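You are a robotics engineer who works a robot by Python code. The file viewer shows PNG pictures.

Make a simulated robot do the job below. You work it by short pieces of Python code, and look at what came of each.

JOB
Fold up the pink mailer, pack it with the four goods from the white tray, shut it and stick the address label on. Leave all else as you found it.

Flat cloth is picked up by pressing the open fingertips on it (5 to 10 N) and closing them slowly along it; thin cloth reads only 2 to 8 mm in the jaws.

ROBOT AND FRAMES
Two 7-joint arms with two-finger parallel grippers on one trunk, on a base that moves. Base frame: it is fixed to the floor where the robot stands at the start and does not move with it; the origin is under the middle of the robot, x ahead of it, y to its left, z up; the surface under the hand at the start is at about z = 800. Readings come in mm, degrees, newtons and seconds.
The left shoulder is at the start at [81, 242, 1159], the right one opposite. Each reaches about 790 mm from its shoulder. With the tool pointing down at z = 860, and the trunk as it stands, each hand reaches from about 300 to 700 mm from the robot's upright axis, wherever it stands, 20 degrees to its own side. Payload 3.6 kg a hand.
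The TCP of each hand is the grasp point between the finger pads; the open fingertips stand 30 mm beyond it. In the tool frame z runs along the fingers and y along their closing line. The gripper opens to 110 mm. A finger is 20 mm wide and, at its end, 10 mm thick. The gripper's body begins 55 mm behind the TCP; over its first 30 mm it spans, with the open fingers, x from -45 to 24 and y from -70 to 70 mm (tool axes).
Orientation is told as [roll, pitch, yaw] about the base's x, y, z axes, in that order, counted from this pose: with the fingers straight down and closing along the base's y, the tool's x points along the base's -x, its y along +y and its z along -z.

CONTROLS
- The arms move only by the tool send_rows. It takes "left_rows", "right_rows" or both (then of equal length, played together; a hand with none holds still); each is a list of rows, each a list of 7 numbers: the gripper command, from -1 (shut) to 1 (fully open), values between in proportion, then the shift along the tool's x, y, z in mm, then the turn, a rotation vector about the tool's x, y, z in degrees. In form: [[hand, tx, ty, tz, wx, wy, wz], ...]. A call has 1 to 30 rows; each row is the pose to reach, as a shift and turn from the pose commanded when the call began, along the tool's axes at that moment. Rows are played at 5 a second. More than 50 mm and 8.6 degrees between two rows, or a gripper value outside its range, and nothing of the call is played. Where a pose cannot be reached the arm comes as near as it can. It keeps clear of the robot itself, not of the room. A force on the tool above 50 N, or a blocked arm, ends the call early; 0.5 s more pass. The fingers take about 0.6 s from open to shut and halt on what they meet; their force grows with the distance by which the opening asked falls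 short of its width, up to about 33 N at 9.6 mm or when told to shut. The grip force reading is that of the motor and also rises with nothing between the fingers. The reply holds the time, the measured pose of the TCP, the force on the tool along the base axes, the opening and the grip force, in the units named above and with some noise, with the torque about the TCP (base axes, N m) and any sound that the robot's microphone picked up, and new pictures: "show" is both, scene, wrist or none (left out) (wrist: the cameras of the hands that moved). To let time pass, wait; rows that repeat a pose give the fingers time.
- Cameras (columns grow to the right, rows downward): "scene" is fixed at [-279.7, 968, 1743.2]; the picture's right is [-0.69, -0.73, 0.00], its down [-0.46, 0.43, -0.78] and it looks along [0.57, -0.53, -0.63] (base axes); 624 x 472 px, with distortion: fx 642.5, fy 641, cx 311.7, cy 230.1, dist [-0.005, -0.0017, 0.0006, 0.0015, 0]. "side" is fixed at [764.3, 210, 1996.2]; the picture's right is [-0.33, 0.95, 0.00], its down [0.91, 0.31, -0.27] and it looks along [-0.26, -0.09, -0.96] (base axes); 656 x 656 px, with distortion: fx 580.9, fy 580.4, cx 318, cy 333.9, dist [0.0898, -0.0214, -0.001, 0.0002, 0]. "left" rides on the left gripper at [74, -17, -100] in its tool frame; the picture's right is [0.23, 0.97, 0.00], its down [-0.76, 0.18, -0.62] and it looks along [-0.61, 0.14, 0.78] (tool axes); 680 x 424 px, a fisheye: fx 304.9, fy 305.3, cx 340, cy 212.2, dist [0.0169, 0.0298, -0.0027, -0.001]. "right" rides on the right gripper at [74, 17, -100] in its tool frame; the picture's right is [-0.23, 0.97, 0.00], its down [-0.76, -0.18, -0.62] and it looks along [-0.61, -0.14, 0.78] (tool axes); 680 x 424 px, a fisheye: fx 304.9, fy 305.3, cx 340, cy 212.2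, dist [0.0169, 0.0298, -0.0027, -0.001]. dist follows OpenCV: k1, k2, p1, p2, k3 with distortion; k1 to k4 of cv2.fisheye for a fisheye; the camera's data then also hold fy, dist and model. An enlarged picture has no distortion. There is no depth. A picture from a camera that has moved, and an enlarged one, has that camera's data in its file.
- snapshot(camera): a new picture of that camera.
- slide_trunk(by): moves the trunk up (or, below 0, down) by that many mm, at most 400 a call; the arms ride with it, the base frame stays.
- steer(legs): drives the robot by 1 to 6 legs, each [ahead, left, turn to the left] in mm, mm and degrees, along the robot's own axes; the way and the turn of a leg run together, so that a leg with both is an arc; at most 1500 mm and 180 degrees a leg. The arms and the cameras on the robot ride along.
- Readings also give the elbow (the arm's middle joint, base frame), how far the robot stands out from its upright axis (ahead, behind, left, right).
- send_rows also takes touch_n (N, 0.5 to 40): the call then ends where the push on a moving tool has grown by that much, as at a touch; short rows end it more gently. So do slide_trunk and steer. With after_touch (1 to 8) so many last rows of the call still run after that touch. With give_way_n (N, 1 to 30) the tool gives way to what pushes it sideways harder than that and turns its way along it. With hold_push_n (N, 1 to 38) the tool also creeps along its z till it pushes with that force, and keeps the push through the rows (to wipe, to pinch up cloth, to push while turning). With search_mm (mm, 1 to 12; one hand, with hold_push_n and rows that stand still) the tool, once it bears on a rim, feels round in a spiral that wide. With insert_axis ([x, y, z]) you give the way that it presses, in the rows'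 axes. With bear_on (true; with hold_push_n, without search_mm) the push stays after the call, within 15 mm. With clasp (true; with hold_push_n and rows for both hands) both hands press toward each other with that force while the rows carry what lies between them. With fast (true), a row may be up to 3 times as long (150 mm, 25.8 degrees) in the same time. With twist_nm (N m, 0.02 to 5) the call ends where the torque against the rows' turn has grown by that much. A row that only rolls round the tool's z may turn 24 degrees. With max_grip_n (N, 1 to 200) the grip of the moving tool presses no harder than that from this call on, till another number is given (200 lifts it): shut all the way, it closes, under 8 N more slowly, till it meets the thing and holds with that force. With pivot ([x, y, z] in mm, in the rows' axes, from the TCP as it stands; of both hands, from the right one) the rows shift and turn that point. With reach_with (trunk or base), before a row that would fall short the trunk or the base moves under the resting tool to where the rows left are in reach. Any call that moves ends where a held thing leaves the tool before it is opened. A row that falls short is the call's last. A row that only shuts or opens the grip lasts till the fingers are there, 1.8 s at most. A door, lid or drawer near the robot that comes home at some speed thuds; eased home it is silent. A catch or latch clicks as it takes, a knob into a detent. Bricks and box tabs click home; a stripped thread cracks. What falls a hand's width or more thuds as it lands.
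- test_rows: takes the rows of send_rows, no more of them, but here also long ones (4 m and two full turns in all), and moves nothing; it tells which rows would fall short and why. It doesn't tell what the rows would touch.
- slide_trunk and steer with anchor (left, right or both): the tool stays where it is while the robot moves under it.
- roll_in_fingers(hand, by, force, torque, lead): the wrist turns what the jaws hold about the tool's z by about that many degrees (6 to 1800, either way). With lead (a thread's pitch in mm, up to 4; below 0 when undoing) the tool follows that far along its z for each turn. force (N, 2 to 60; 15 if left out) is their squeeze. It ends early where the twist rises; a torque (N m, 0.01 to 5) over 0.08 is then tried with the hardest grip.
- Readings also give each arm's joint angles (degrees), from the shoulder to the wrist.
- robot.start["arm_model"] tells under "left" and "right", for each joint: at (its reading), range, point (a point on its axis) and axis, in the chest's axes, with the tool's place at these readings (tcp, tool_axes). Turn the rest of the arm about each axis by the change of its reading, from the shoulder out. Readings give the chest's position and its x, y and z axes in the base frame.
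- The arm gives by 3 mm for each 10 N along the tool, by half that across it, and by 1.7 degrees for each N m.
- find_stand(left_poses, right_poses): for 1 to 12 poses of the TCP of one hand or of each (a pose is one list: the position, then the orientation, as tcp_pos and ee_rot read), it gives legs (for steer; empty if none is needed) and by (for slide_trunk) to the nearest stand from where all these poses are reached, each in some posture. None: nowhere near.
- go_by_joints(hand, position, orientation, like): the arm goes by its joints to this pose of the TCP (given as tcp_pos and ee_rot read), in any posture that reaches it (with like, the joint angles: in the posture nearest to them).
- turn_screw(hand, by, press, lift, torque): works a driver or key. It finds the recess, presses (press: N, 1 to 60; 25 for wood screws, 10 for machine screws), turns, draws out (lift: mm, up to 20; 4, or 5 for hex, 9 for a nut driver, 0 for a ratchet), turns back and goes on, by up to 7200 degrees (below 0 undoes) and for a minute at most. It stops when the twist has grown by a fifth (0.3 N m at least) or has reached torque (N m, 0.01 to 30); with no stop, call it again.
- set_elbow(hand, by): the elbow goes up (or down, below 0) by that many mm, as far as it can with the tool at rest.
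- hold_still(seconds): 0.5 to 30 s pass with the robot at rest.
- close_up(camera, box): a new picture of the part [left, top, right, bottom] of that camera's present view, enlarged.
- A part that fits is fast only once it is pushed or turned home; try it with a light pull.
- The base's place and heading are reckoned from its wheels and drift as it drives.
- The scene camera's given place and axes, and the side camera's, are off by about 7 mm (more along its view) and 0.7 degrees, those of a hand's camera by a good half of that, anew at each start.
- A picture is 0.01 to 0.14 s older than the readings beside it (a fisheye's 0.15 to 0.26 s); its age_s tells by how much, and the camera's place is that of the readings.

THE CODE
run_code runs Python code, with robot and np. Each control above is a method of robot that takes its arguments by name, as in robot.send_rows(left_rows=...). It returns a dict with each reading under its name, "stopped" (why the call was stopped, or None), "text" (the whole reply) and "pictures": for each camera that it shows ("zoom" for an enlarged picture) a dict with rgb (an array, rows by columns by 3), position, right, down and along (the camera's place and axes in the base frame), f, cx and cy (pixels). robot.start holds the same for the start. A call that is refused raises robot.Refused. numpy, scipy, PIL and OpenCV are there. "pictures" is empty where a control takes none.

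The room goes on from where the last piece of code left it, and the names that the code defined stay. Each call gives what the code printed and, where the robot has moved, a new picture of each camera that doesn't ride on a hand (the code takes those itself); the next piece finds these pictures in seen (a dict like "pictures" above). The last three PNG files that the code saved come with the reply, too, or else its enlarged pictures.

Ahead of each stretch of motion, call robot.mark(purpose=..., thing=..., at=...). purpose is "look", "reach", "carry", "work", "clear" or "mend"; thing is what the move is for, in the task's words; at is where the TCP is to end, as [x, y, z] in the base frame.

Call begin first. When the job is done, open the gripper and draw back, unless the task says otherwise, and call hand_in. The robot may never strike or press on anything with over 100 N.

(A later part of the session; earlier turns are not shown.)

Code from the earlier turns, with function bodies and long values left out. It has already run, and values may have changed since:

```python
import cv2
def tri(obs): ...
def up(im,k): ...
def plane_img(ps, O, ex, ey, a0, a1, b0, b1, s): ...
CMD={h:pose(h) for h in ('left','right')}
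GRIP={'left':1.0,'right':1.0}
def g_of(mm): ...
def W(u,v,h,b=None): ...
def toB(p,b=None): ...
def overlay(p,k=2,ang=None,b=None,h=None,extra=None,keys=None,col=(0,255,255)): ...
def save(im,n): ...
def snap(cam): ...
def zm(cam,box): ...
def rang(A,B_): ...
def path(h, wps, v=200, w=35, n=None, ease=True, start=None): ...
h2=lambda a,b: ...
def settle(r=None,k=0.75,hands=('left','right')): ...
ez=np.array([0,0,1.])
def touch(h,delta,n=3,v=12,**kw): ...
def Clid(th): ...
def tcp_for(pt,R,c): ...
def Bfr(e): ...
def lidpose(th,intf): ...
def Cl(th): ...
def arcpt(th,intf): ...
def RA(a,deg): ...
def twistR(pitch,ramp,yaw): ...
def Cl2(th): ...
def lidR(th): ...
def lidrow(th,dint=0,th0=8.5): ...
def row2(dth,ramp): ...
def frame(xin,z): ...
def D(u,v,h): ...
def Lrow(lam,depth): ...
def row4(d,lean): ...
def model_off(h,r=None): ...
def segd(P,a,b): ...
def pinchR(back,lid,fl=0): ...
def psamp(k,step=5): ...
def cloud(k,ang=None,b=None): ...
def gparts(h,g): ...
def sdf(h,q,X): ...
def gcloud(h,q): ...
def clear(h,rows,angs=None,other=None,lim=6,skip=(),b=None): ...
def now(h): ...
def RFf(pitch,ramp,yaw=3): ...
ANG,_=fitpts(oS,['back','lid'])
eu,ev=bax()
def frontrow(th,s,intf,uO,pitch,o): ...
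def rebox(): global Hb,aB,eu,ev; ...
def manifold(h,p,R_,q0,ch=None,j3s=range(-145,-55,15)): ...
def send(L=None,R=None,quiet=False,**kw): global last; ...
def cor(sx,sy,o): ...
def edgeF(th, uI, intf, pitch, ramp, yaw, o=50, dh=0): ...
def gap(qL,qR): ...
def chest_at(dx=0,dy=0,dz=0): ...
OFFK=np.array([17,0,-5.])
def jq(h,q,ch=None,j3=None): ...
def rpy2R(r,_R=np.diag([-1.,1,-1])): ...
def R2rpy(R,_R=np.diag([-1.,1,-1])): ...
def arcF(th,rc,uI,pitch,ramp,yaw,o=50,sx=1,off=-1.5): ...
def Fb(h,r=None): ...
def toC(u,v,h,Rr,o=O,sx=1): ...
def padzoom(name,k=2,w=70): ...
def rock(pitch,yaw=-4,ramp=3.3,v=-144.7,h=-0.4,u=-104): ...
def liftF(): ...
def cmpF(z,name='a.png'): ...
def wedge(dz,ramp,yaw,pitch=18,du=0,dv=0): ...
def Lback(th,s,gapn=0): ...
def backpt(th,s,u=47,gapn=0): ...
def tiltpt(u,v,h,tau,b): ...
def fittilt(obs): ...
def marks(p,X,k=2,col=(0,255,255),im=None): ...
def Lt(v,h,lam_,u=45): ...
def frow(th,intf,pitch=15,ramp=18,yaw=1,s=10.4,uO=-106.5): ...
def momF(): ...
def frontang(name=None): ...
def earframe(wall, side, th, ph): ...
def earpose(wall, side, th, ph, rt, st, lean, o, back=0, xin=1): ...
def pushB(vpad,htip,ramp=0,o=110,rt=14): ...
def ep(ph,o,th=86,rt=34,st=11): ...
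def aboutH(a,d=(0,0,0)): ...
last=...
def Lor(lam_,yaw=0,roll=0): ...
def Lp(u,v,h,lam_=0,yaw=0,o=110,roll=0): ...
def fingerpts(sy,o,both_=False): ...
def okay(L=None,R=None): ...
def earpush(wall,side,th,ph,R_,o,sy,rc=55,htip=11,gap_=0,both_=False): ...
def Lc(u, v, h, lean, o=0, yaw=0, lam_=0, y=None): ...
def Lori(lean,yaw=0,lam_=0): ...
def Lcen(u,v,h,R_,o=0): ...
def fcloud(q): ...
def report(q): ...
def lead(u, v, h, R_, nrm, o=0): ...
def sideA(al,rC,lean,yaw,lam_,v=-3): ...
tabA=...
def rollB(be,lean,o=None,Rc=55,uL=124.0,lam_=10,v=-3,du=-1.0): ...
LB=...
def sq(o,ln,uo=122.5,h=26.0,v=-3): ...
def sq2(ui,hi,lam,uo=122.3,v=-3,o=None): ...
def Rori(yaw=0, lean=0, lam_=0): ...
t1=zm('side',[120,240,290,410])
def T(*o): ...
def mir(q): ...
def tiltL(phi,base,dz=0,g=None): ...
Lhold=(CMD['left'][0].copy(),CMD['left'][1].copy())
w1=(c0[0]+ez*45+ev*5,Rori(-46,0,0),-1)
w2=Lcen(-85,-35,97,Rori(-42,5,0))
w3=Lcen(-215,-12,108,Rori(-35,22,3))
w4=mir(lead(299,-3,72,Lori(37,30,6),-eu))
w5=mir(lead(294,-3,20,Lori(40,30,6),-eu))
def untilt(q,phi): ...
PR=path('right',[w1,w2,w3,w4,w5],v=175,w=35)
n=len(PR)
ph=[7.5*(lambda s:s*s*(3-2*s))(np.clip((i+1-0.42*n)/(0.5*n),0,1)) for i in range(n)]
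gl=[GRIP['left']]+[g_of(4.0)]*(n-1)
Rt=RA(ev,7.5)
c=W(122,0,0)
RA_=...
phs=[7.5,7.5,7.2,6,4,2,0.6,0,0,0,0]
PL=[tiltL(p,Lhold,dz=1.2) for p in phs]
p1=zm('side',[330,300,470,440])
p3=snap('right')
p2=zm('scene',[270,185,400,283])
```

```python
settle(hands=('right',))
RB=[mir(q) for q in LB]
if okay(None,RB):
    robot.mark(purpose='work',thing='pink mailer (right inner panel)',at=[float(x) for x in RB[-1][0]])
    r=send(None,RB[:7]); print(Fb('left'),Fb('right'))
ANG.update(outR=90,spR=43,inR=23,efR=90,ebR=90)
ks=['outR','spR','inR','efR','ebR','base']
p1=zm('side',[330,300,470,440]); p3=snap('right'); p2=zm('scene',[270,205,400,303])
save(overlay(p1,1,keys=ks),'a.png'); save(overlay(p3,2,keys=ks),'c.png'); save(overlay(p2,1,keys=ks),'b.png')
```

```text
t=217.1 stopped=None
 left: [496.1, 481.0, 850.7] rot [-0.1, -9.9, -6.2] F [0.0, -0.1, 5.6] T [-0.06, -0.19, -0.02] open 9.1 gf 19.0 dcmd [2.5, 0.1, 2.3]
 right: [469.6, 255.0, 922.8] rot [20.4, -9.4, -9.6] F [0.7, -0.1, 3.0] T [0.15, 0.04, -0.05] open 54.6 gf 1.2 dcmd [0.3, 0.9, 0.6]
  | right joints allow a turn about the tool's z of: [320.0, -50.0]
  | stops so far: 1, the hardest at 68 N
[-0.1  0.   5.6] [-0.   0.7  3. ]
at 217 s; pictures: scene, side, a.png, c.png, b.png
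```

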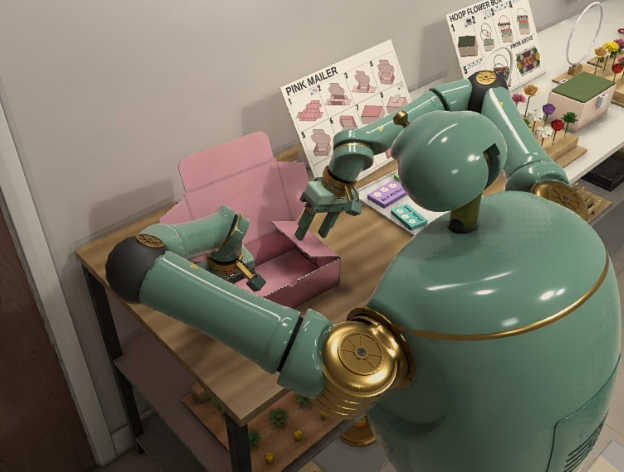

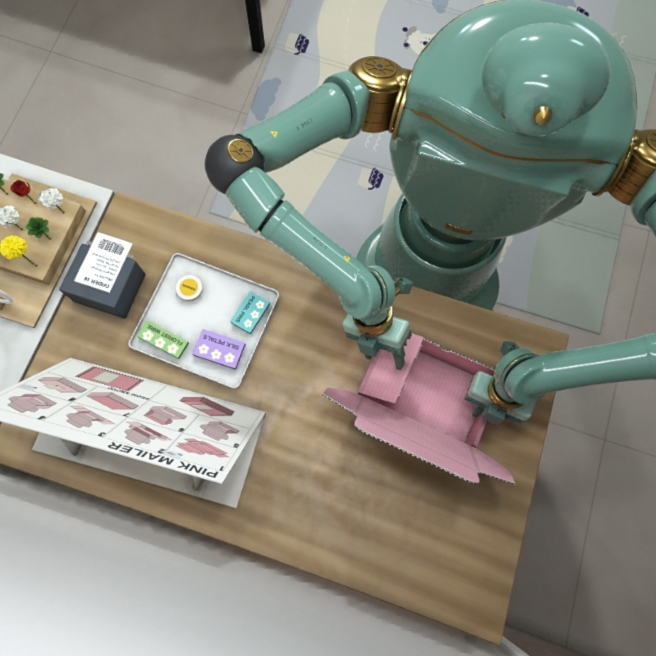

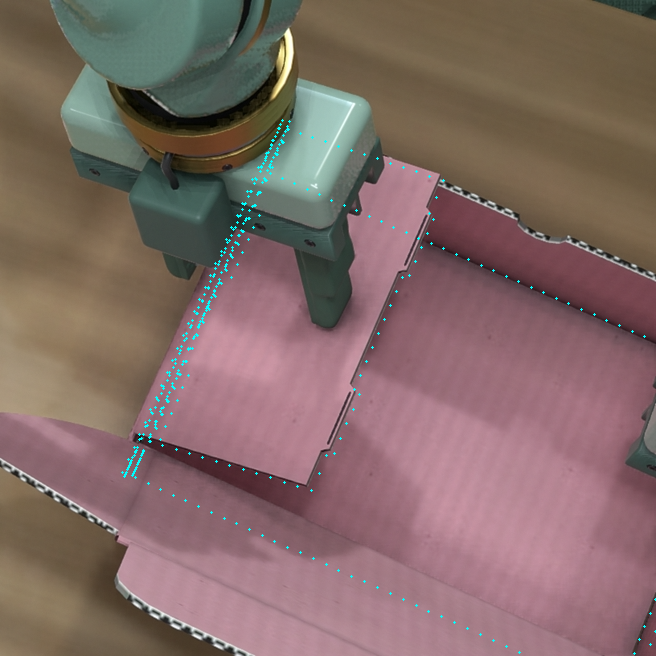

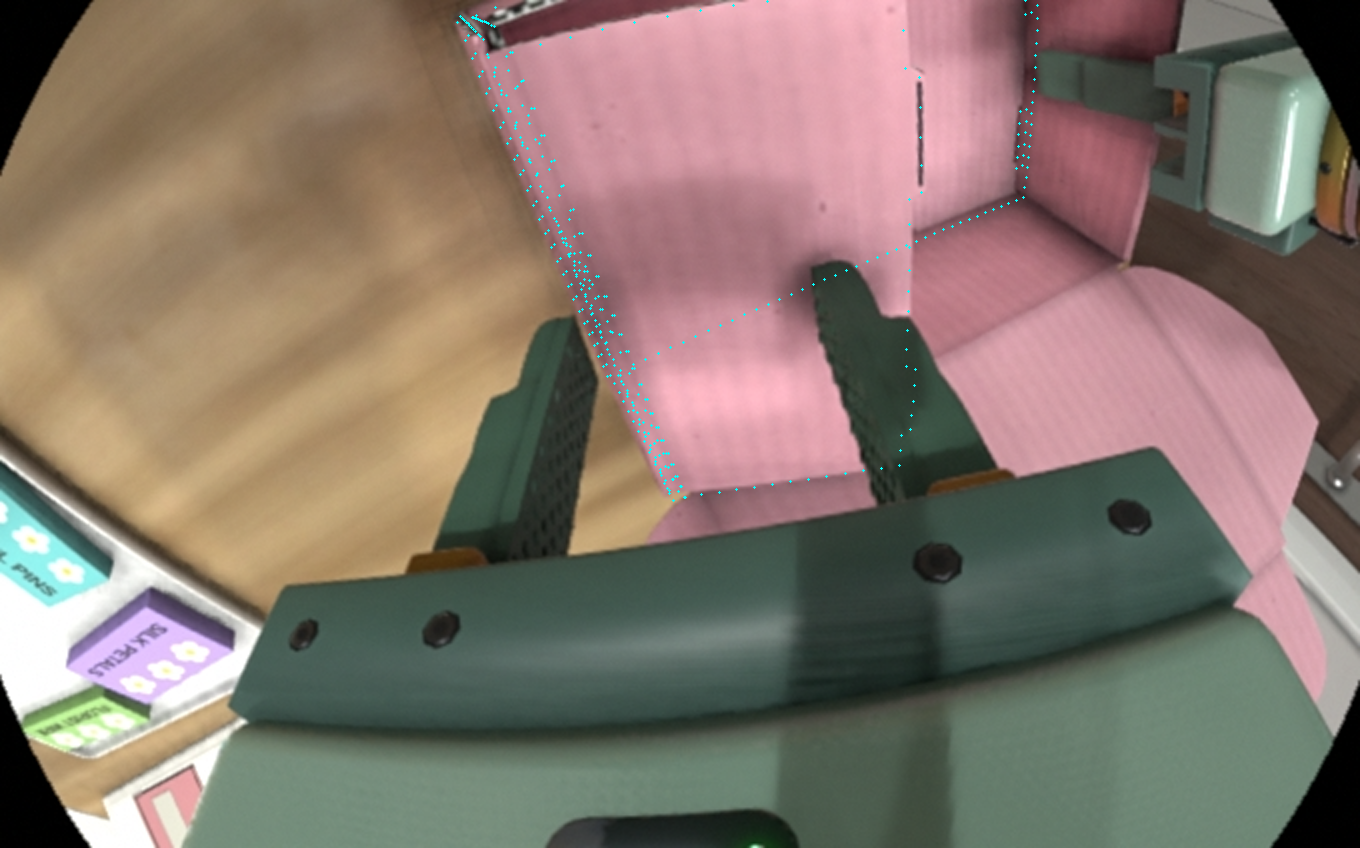

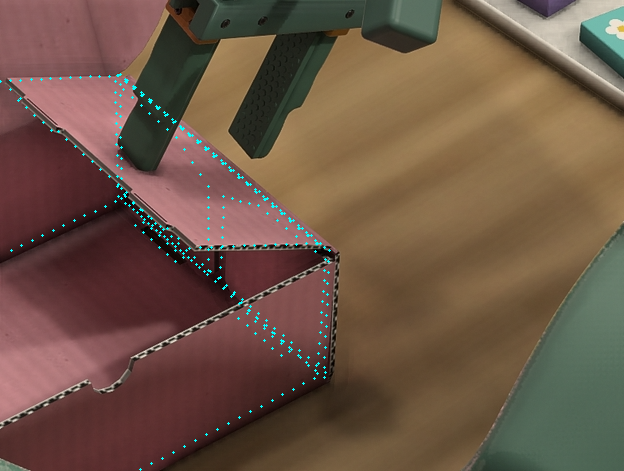

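```python
settle(hands=('right',))
Cq=LB[7:]+[rollB(be,ln,None,Rc=53.5,uL=123.8) for be,ln in [(100,20),(111,19),(122,16),(133,12),(143,8),(151,3.5)]]+[sq2(90.5,30,-1),sq2(94.5,29,-4.5),sq2(98,29.5,-5.5),sq2(101.5,30.5,-5.5),sq2(105,31.4,-5),sq2(108.5,32.2,-4),sq2(112,32.8,-2.5),sq2(113.7,33,0,o=7.5),sq2(113.7,33,0,o=7.5)]
RC=[mir((q[0]+eu*1.2,q[1],q[2])) for q in Cq]
print([(tuple(toB(q[0]).round(0)[[0,2]]),round((q[2]+1)*55,1)) for q in RC])
if okay(None,RC):
    robot.mark(purpose='work',thing='pink mailer (right inner panel, tabs into slots)',at=[float(x) for x in RC[-1][0]])
    r=send(None,RC); print(Fb('left'),Fb('right'))
z1=zm('right',[220,0,420,125]); z2=zm('scene',[280,220,360,280]); z4=snap('left')
save(z1['rgb'],'a.png'); save(z2['rgb'],'b.png'); save(up(z4['rgb'],2),'c.png')
```

```text
[((np.float64(-105.0), np.float64(112.0)), 68.0), ((np.float64(-103.0), np.float64(99.0)), 69.1), ((np.float64(-104.0), np.float64(90.0)), 66.6), ((np.float64(-104.0), np.float64(80.0)), 63.9), ((np.float64(-105.0), np.float64(73.0)), 58.6), ((np.float64(-106.0), np.float64(67.0)), 51.7), ((np.float64(-107.0), np.float64(63.0)), 44.4), ((np.float64(-108.0), np.float64(61.0)), 38.0), ((np.float64(-107.0), np.float64(60.0)), 32.6), ((np.float64(-109.0), np.float64(60.0)), 31.5), ((np.float64(-111.0), np.float64(60.0)), 28.7), ((np.float64(-112.0), np.float64(61.0)), 25.2), ((np.float64(-114.0), np.float64(62.0)), 21.2), ((np.float64(-116.0), np.float64(62.0)), 16.9), ((np.float64(-118.0), np.float64(63.0)), 12.2), ((np.float64(-119.0), np.float64(63.0)), 7.5), ((np.float64(-119.0), np.float64(63.0)), 7.5)]
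t=221.1 stopped=None
 left: [496.2, 478.3, 849.4] rot [-0.1, -9.8, -6.2] F [-1.1, -1.6, 6.0] T [-0.1, -0.03, -0.06] open 9.1 gf 18.9 dcmd [2.6, -2.6, 1.0]
 right: [468.3, 246.9, 863.7] rot [0.5, -10.0, -6.3] F [0.2, 1.5, 0.6] T [0.35, -0.01, 0.01] open 11.6 gf 12.8 dcmd [-0.2, 0.3, 1.2]
  | right joints allow a turn about the tool's z of: [320.0, -50.0]
  | stops so far: 1, the hardest at 68 N
[-1.7 -0.9  6. ] [1.5 0.  0.6]
at 221 s; pictures: scene, side, a.png, b.png, c.png
```

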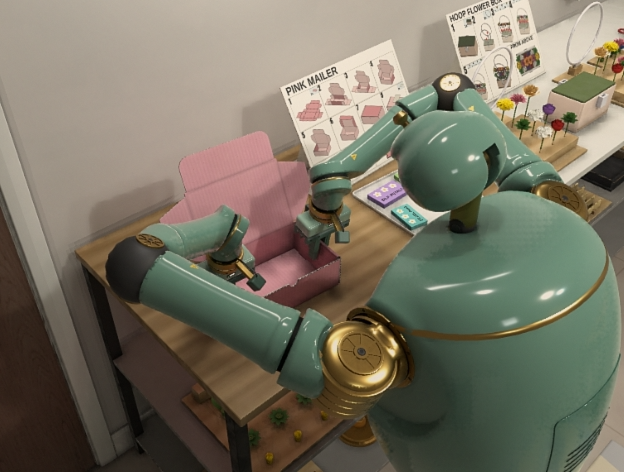

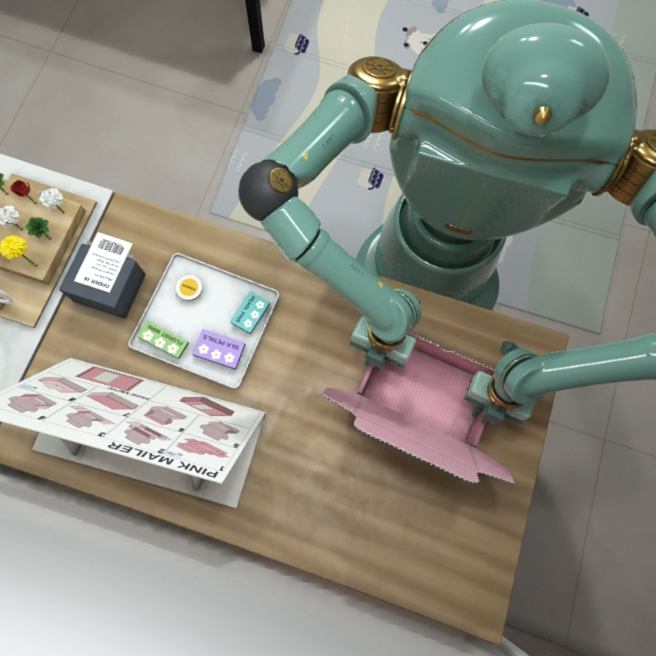

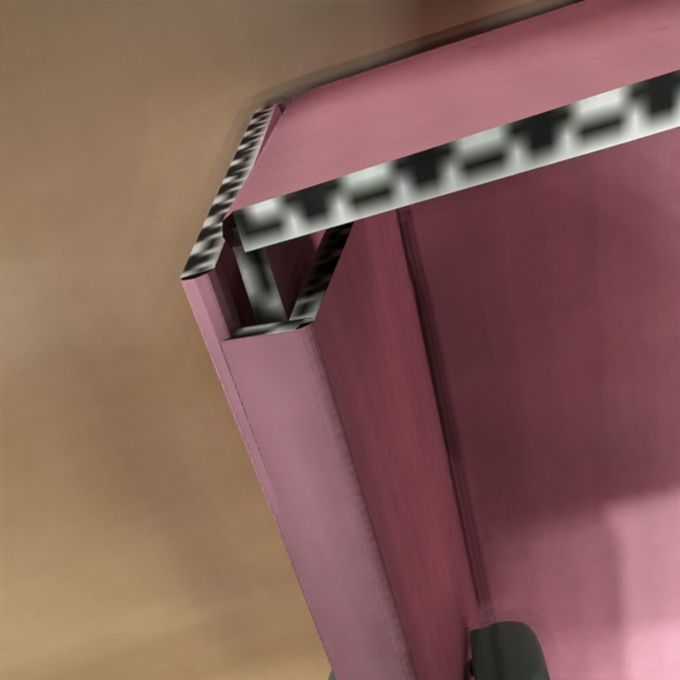

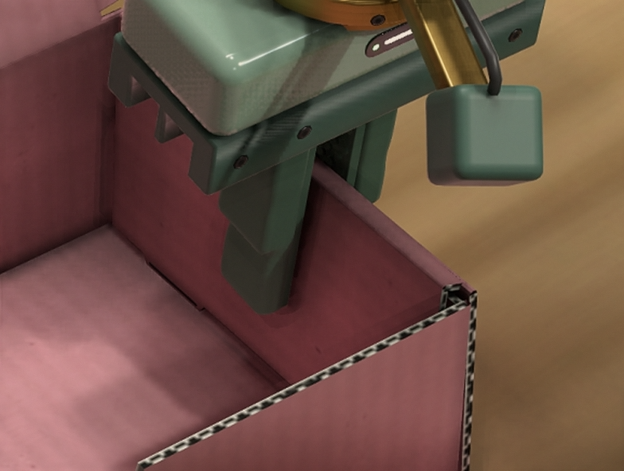

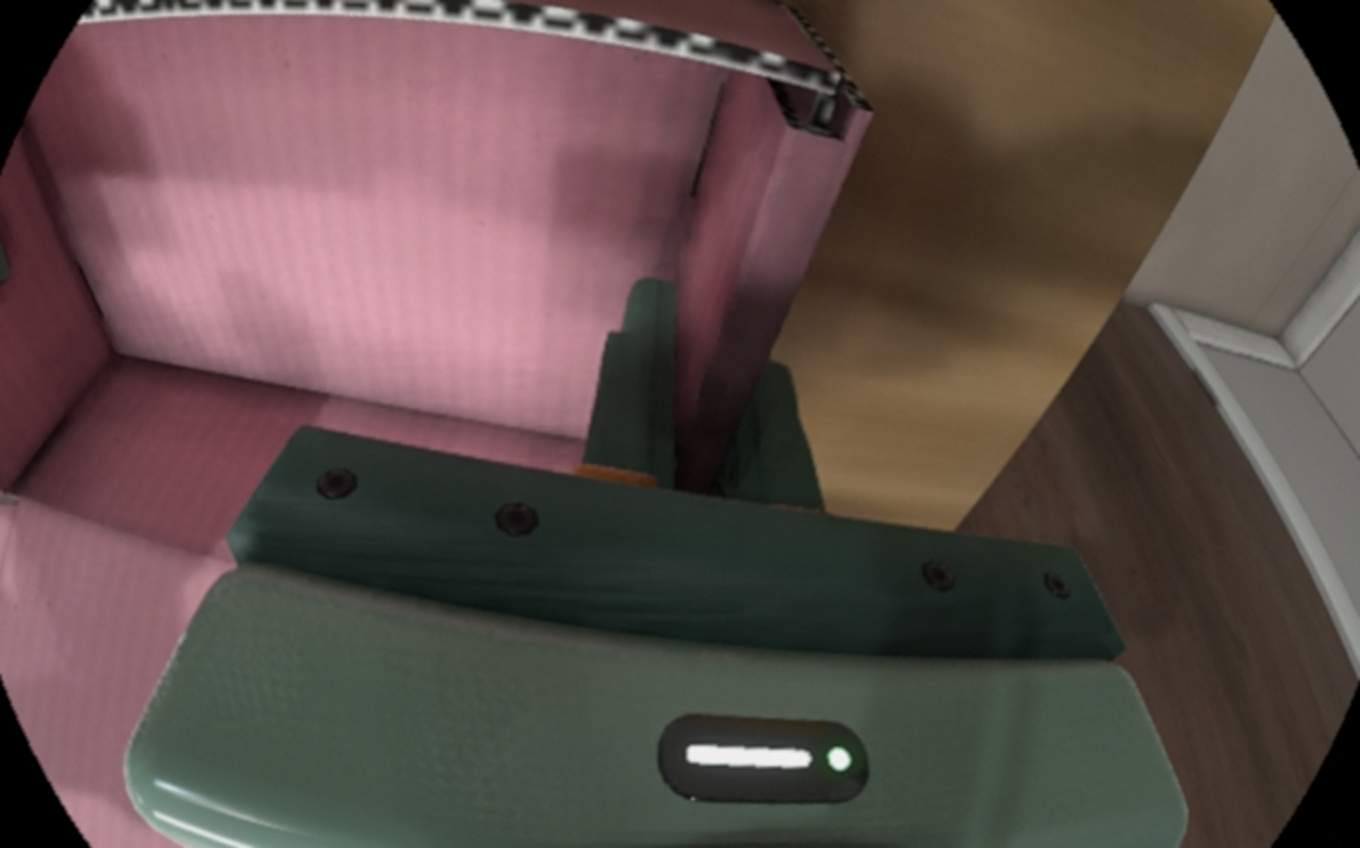

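```python
z1=zm('left',[0,60,100,200]); z2=zm('scene',[292,248,322,271]); z4=zm('side',[352,350,402,400])
save(z1['rgb'],'a.png'); save(z2['rgb'],'b.png'); save(z4['rgb'],'c.png')
```

```text
at 221 s; pictures: a.png, b.png, c.png
```

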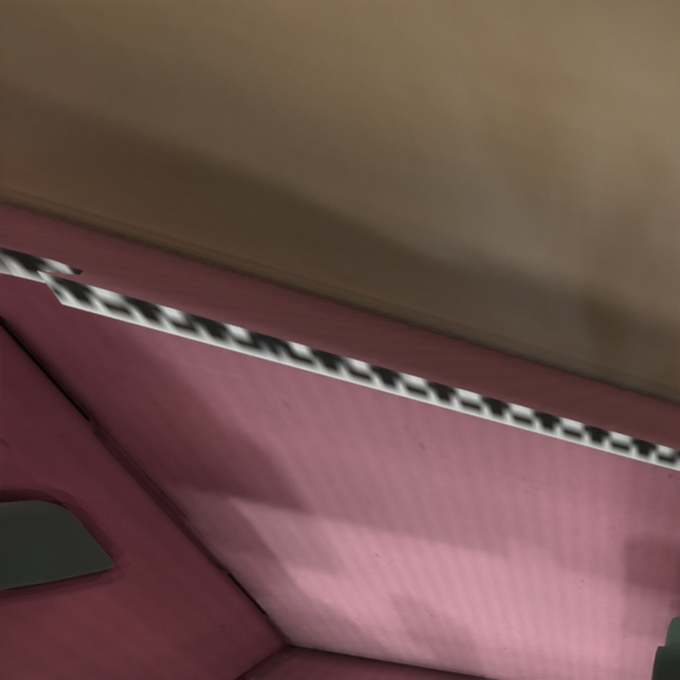

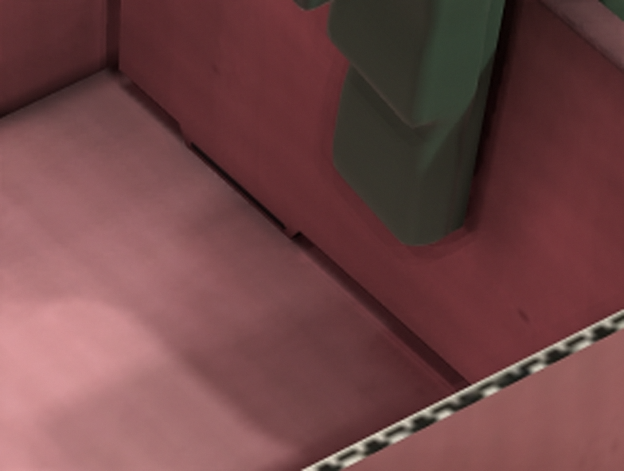

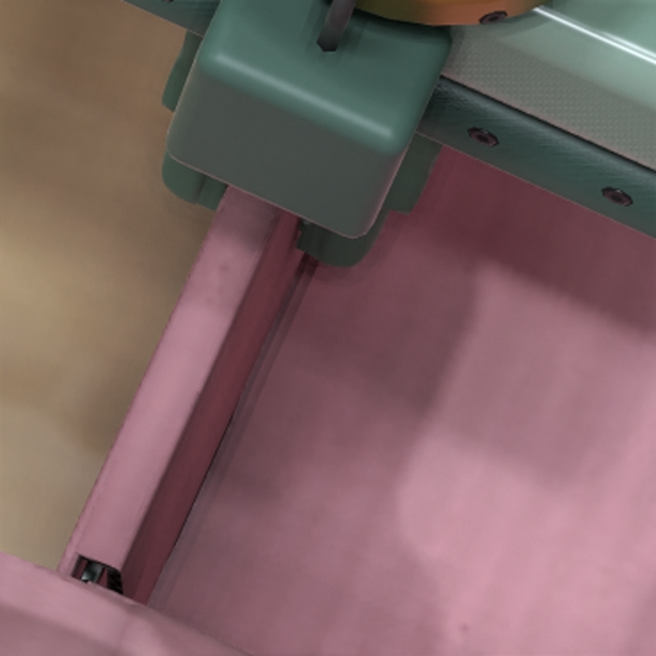

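```python
c0=CMD['right']
RS=[(c0[0]+ez*d+eu*0.0,c0[1],g_of(o)) for d,o in ((1,4),(1.5,1.5),(1.5,1.5))]
robot.mark(purpose='work',thing='pink mailer (right inner panel, tabs into slots)',at=[float(x) for x in c0[0]-ez*8])
r=send(None,RS); print(Fb('left'),Fb('right'))
if r['right_opening']<9.9 and 'heard' not in r['text']:
    RS=[(c0[0]-ez*d-eu*0.5,c0[1],g_of(6.5)) for d in (0,3,6,8.5,8.5)]
    r=send(None,RS); print(Fb('left'),Fb('right'))
z1=zm('right',[220,0,420,125]); z2=zm('scene',[292,248,322,271]); z4=zm('side',[352,350,402,400])
save(z1['rgb'],'a.png'); save(z2['rgb'],'b.png'); save(z4['rgb'],'c.png')
```

```text
t=226.8 stopped=None
 left: [496.3, 478.6, 849.4] rot [-0.2, -9.8, -6.1] F [0.2, -1.4, 5.6] T [-0.12, -0.06, -0.02] open 9.1 gf 18.7 dcmd [2.7, -2.3, 1.0]
 right: [467.8, 246.6, 863.5] rot [-0.1, -10.1, -6.0] F [-0.5, -0.1, -1.5] T [-0.01, -0.01, 0.05] open 8.9 gf 17.8 dcmd [-0.7, -0.0, -0.5]
  | right joints allow a turn about the tool's z of: [320.0, -50.0]
  | stops so far: 1, the hardest at 68 N
[-1.4  0.3  5.6] [-0.2 -0.5 -1.5]
t=227.9 stopped=None
 left: [496.3, 478.5, 849.4] rot [-0.2, -9.8, -6.1] F [2.8, -1.7, 4.4] T [-0.08, -0.04, 0.0] open 9.1 gf 18.8 dcmd [2.7, -2.4, 1.0]
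 right: [468.6, 246.1, 862.6] rot [0.1, -10.2, -6.2] F [-1.5, -0.8, 18.6] T [-0.06, 0.16, 0.05] open 9.1 gf 18.6 dcmd [0.1, -0.0, 8.6]
  | right joints allow a turn about the tool's z of: [320.0, -60.0]
  | stops so far: 1, the hardest at 68 N
[-1.4  3.   4.4] [-1.  -1.4 18.6]
at 228 s; pictures: scene, side, a.png, b.png, c.png
```

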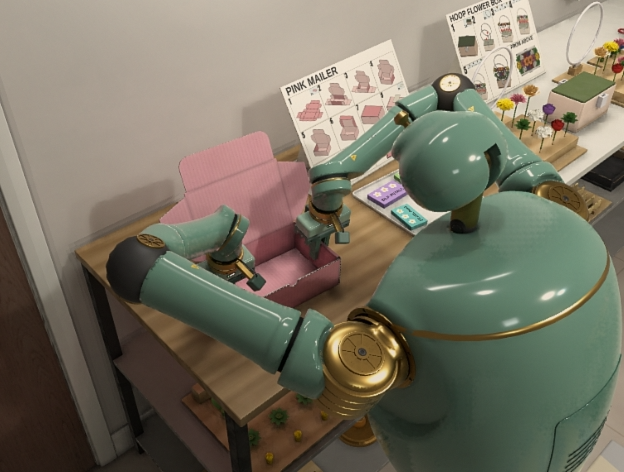

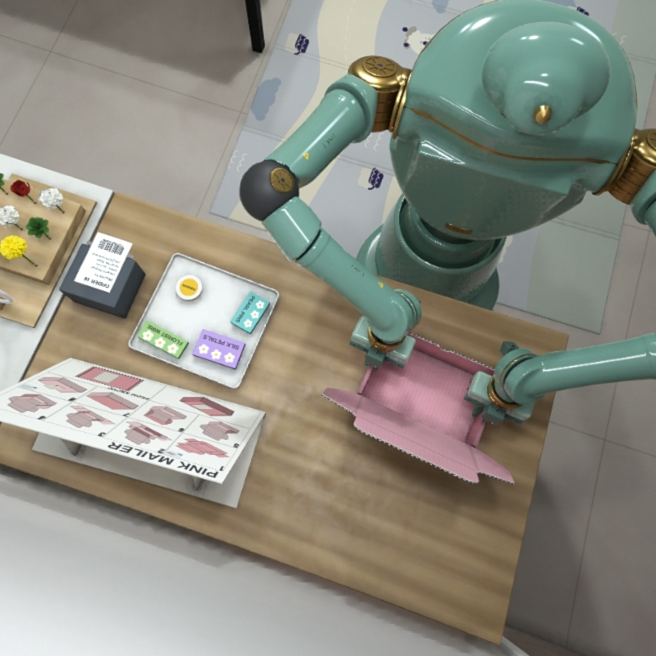

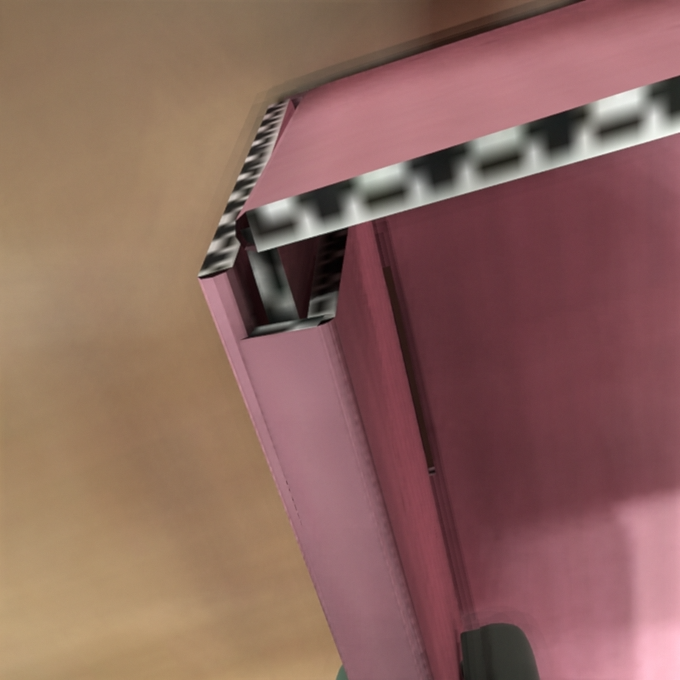

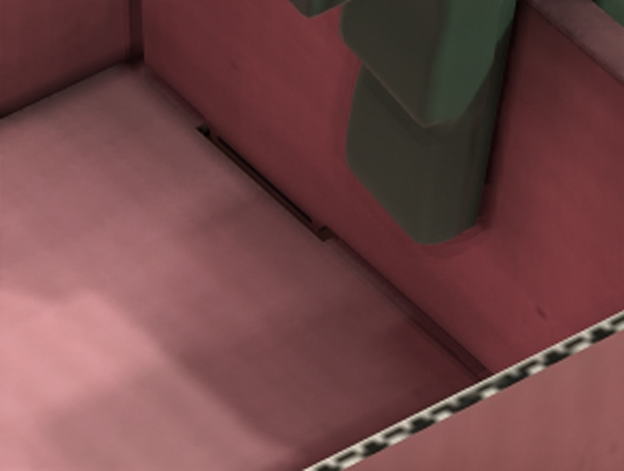

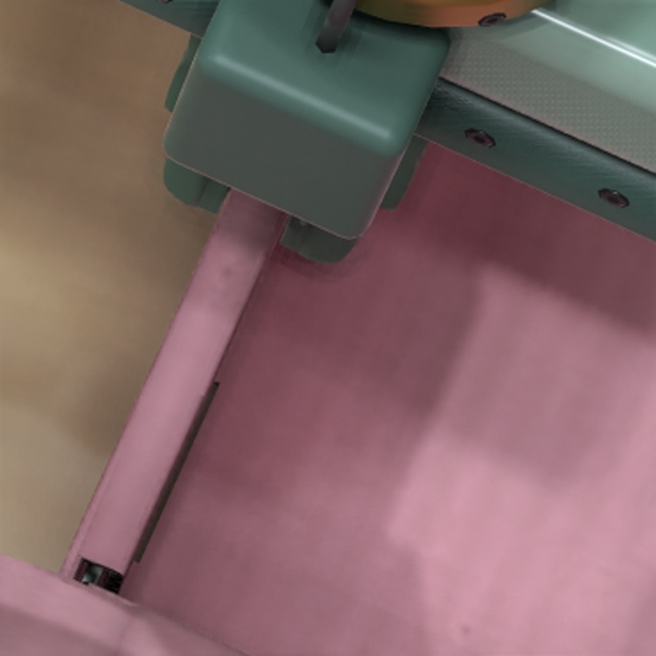

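```python
c1=CMD['right']
RS=[(c1[0]-ez*d,c1[1],g_of(6.5)) for d in (0,0.5,1.5,2,2)]
r=send(None,RS,max_grip_n=9); print(Fb('left'),Fb('right'))
z1=zm('right',[220,0,420,125]); z2=zm('scene',[292,248,322,271]); z4=zm('left',[0,100,100,200])
save(z1['rgb'],'a.png'); save(z2['rgb'],'b.png'); save(z4['rgb'],'c.png')
```

```text
t=229.3 stopped=None
 left: [496.3, 478.5, 849.4] rot [-0.2, -9.8, -6.1] F [3.5, -2.5, 4.0] T [-0.08, -0.1, 0.05] open 9.1 gf 18.3 dcmd [2.7, -2.4, 1.0]
 right: [469.1, 246.8, 861.3] rot [0.0, -10.3, -6.2] F [-1.3, -1.8, 22.4] T [-0.08, 0.14, 0.02] open 9.0 gf 18.4 dcmd [0.6, 0.7, 9.3]
  | right joints allow a turn about the tool's z of: [320.0, -60.0]
  | heard: click, click
  | stops so far: 1, the hardest at 68 N
[-2.1  3.7  4. ] [-1.9 -1.1 22.4]
at 229 s; pictures: scene, side, a.png, b.png, c.png
```

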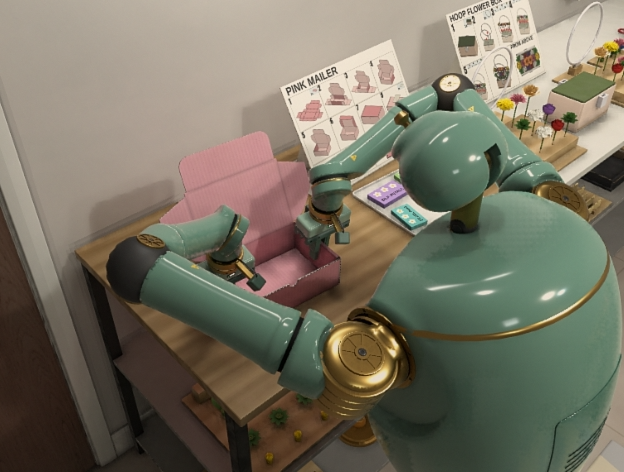

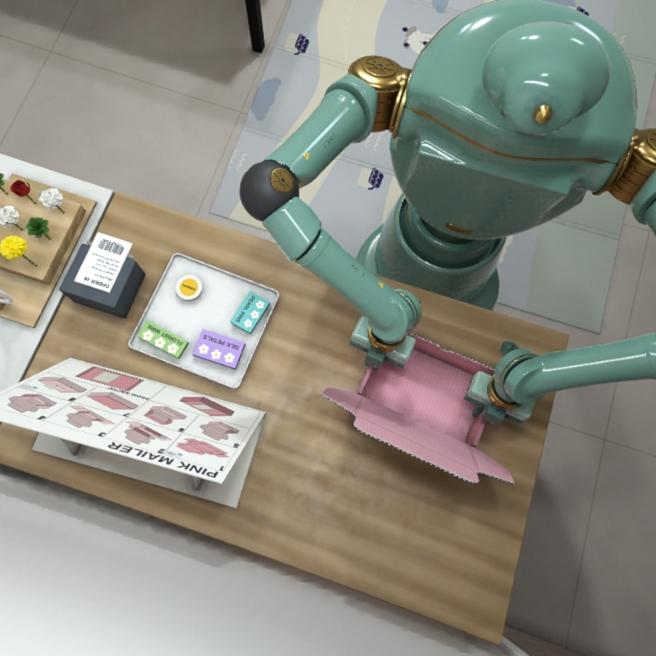

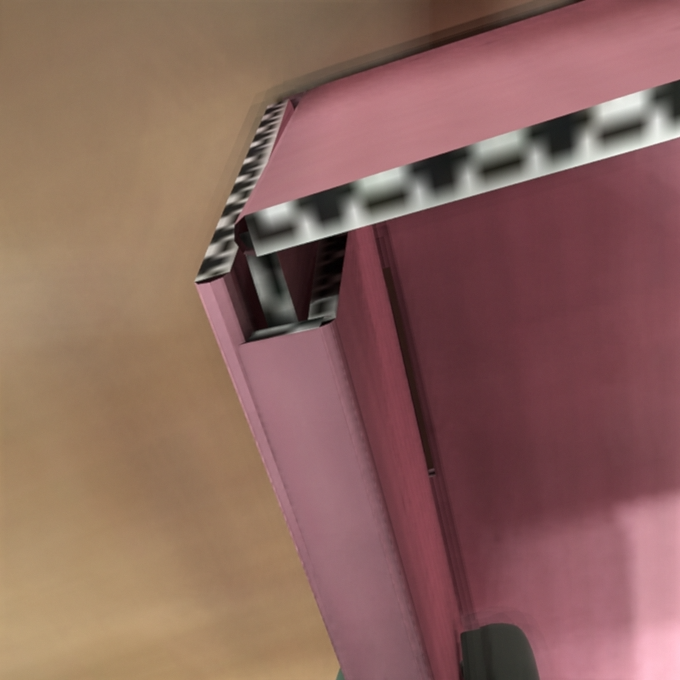

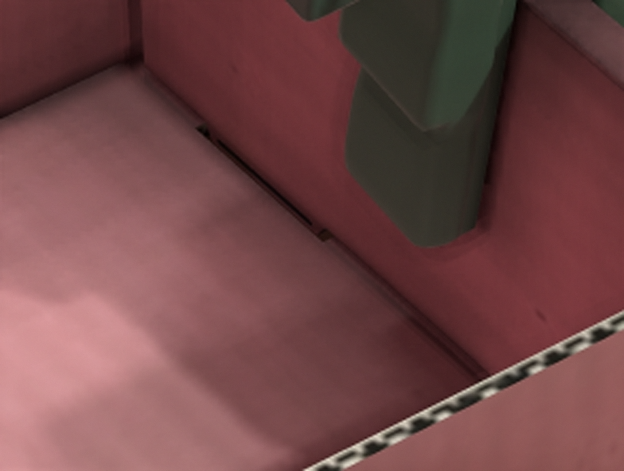

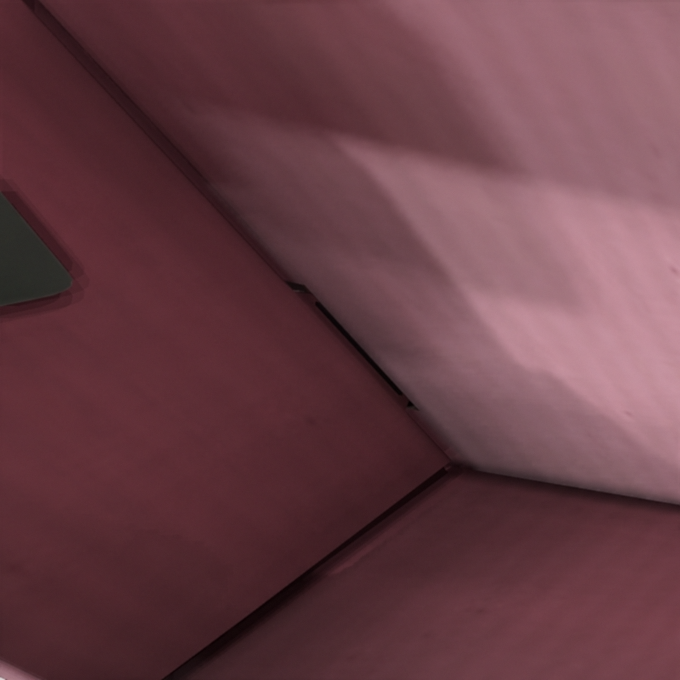

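```python
ANG.update(outR=90,spR=90,inR=90,efR=90,ebR=90)
tA=zm('side',[195,280,285,370]); tB=zm('side',[125,290,215,380]); tC=zm('side',[155,250,225,320])
im=plane_img([t1,tA,tB,tC],(0,0,813),(0,-1,0),(-1,0,0),-30,265,-625,-355,3.5)
for k in range(-20,260,20):
    c=int((k+30)*3.5); cv2.line(im,(c,0),(c,12),(255,0,0),1); cv2.putText(im,str(-k),(c-14,26),0,0.4,(255,0,0),1)
for k in range(360,625,20):
    c=int((625-k)*3.5); cv2.line(im,(0,c),(12,c),(255,0,0),1); cv2.putText(im,str(k),(14,c+4),0,0.4,(255,0,0),1)
save(im,'a.png'); save(tB['rgb'],'b.png'); save(tC['rgb'],'c.png')
```

```text
at 229 s; pictures: a.png, b.png, c.png
```

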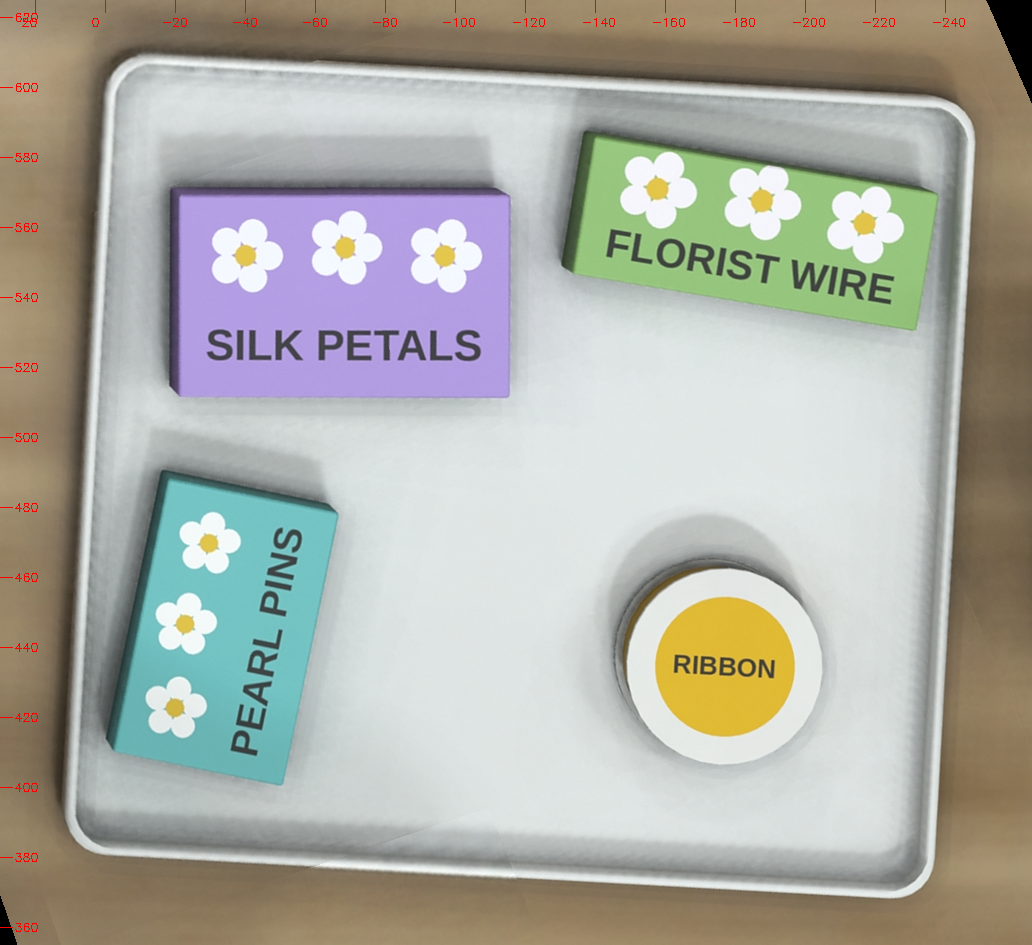

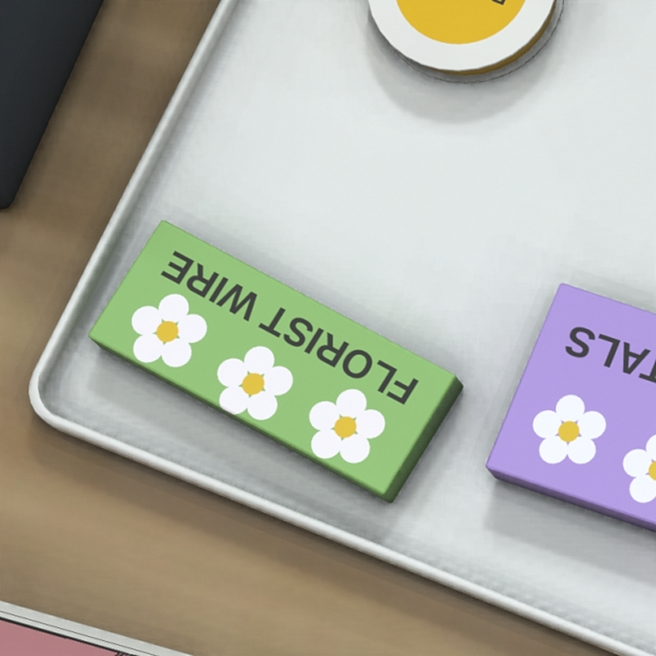

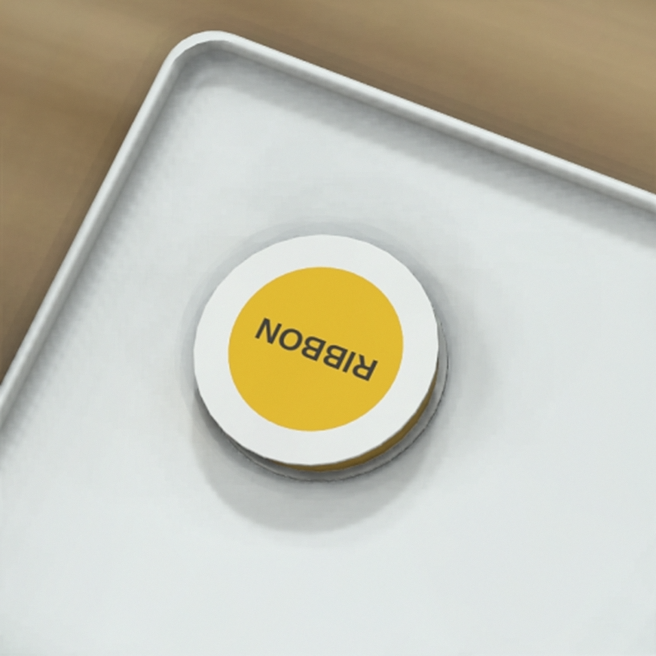

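```python
AM=robot.start['arm_model']
RNG={h:np.array(AM[h]['range']) for h in ('left','right')}; print(RNG)
def lidfr(th):
    t=np.radians(th); return -ev*np.cos(t)+ez*np.sin(t), -ev*np.sin(t)-ez*np.cos(t)   # along the lid, inner normal
def flapP(th,ps,rt=98,wc=44,tau=8,o=0,off=0):
    # left hand pinching the left flap from its top edge; camera toward the hinge side
    rr,nn=lidfr(th); p=np.radians(ps); w=eu*np.cos(p)+nn*np.sin(p); t=-eu*np.sin(p)+nn*np.cos(p); a=np.radians(tau)
    R_=frame(-w,-(rr*np.cos(a)+w*np.sin(a))); tip=W(110,76.3,76.5)+rr*rt+w*wc+t*off
    return (tip-30*R_[:,2],R_,g_of(o))
def best(h,q,ch=None,q0=None,j3s=range(-165,-40,15)):
    q0=q0 if q0 is not None else last[h+'_joint angles']; out=[]
    for qq,el,wr,c in manifold(h,q[0]-OFFK,q[1],q0,ch,j3s):
        mg=np.minimum(qq-RNG[h][:,0],RNG[h][:,1]-qq).min(); out.append((mg if c<1e-6 else -99,qq.round(0),el.round(0)))
    return max(out,key=lambda x:x[0])
q0L=[125,29,-124,104,-107,68,30]; q0R=[125,21,-122,106,-109,72,30]
for dx,dz in ((0,0),(50,0),(0,80),(50,80),(80,150)):
    ch=chest_at(dx,0,dz); print('---',dx,dz)
    for th,ps in ((100,0),(90,0),(86,50),(78,97),(64,97),(50,97)):
        q=flapP(th,ps); a=best('left',q,ch,q0L); b=best('right',mir(q),ch,q0R)
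        print(th,ps,round(a[0]),a[1],round(b[0]),b[1])
```

```text
{'left': array([[ -66.,  170.],
       [ -23.,  147.],
       [-147.,  147.],
       [   2.,  144.],
       [-164.,  164.],
       [-164.,  164.],
       [-172.,  172.]]), 'right': array([[ -66.,  170.],
       [ -23.,  147.],
       [-147.,  147.],
       [   2.,  144.],
       [-164.,  164.],
       [-164.,  164.],
       [-172.,  172.]])}
--- 0 0
100 0 26 [ 120.    7. -120.   28.  -92.  125. -121.] 41 [ 121.   18. -105.   55.  -97.  115.  -86.]
90 0 48 [ 115.   26.  -90.   63. -115.  116.  -97.] 51 [ 116.   28.  -90.   76. -113.  111.  -70.]
86 50 47 [ 117.   36.  -90.   90. -117.  105.  -25.] 45 [ 118.   31.  -90.   97. -119.  106.   -2.]
78 97 38 [ 128.   34. -105.  106. -116.   90.   46.] 39 [ 130.   23. -105.  105. -117.   95.   65.]
64 97 21 [ 138.   35. -120.  123. -129.   74.   73.] 24 [ 141.   18. -120.  120. -124.   80.   93.]
50 97 7 [ 143.   29. -135.  136. -157.   73.  104.] 12 [ 152.    0. -135.  130. -138.   72.  128.]
--- 50 0
100 0 42 [ 122.   24. -105.   61. -100.  119. -100.] 45 [ 115.   28.  -90.   75. -109.  119.  -74.]
90 0 50 [ 116.   34.  -90.   81. -112.  114.  -86.] 52 [ 117.   34.  -90.   92. -110.  109.  -60.]
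86 50 40 [ 118.   41.  -90.  104. -116.  105.  -17.] 35 [ 119.   35.  -90.  109. -118.  106.    7.]
78 97 26 [ 118.   38.  -90.  118. -129.  106.   47.] 28 [ 133.   25. -105.  116. -116.   95.   74.]
64 97 10 [ 155.   27. -135.  134. -123.   59.   92.] 15 [ 146.   16. -120.  129. -123.   80.  103.]
50 97 -2 [ 145.   27. -135.  146. -161.   80.  110.] 6 [ 162.  -10. -135.  138. -132.   64.  144.]
--- 0 80
100 0 -99 [ 107.   -3. -165.   11.  -47.  118. -130.] 39 [ 102.   16.  -90.   48. -115.  116.  -89.]
90 0 46 [ 103.   23.  -90.   57. -116.  108.  -97.] 49 [ 103.   26.  -90.   72. -115.  104.  -70.]
86 50 43 [ 103.   35.  -90.   87. -121.   97.  -24.] 42 [ 114.   29. -105.   94. -111.   87.    5.]
78 97 39 [ 112.   33. -105.  103. -125.   85.   48.] 36 [ 113.   23. -105.  102. -128.   92.   67.]
64 97 22 [ 120.   34. -120.  119. -142.   73.   77.] 24 [ 122.   18. -120.  116. -140.   84.   94.]
50 97 -6 [ 134.   14. -150.  128. -170.   64.  128.] 8 [ 127.    4. -135.  123. -156.   85.  122.]
--- 50 80
100 0 44 [ 102.   21.  -90.   54. -118.  120. -103.] 49 [ 103.   26.  -90.   71. -112.  112.  -74.]
90 0 49 [ 103.   32.  -90.   77. -115.  106.  -85.] 49 [ 103.   33.  -90.   89. -115.  102.  -60.]
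86 50 42 [ 114.   39. -105.  101. -110.   86.  -11.] 37 [ 116.   33. -105.  107. -114.   87.   14.]
78 97 29 [ 114.   36. -105.  115. -128.   88.   56.] 30 [ 115.   24. -105.  114. -130.   95.   75.]
64 97 15 [ 120.   36. -120.  129. -148.   79.   82.] 18 [ 124.   17. -120.  126. -142.   88.  102.]
50 97 -11 [ 135.   12. -150.  138. -175.   75.  131.] 7 [ 130.   -1. -135.  132. -157.   91.  130.]
--- 80 150
100 0 47 [  92.   24.  -90.   59. -117.  111.  -97.] 50 [  92.   28.  -90.   74. -114.  104.  -70.]
90 0 47 [  92.   34.  -90.   80. -117.   98.  -80.] 44 [  92.   34.  -90.   92. -120.   96.  -55.]
86 50 41 [ 102.   40. -105.  103. -118.   80.   -5.] 35 [ 102.   34. -105.  109. -123.   84.   19.]
78 97 27 [ 112.   32. -120.  116. -130.   73.   70.] 27 [ 113.   19. -120.  115. -129.   79.   90.]
64 97 7 [ 117.   27. -135.  128. -157.   70.  101.] 12 [ 121.    5. -135.  124. -145.   75.  123.]
50 97 -21 [ 126.  -12. -165.  133. -185.   75.  161.] -3 [ 126.  -22. -150.  127. -156.   77.  158.]
at 229 s; pictures: none, as the robot has not moved
```

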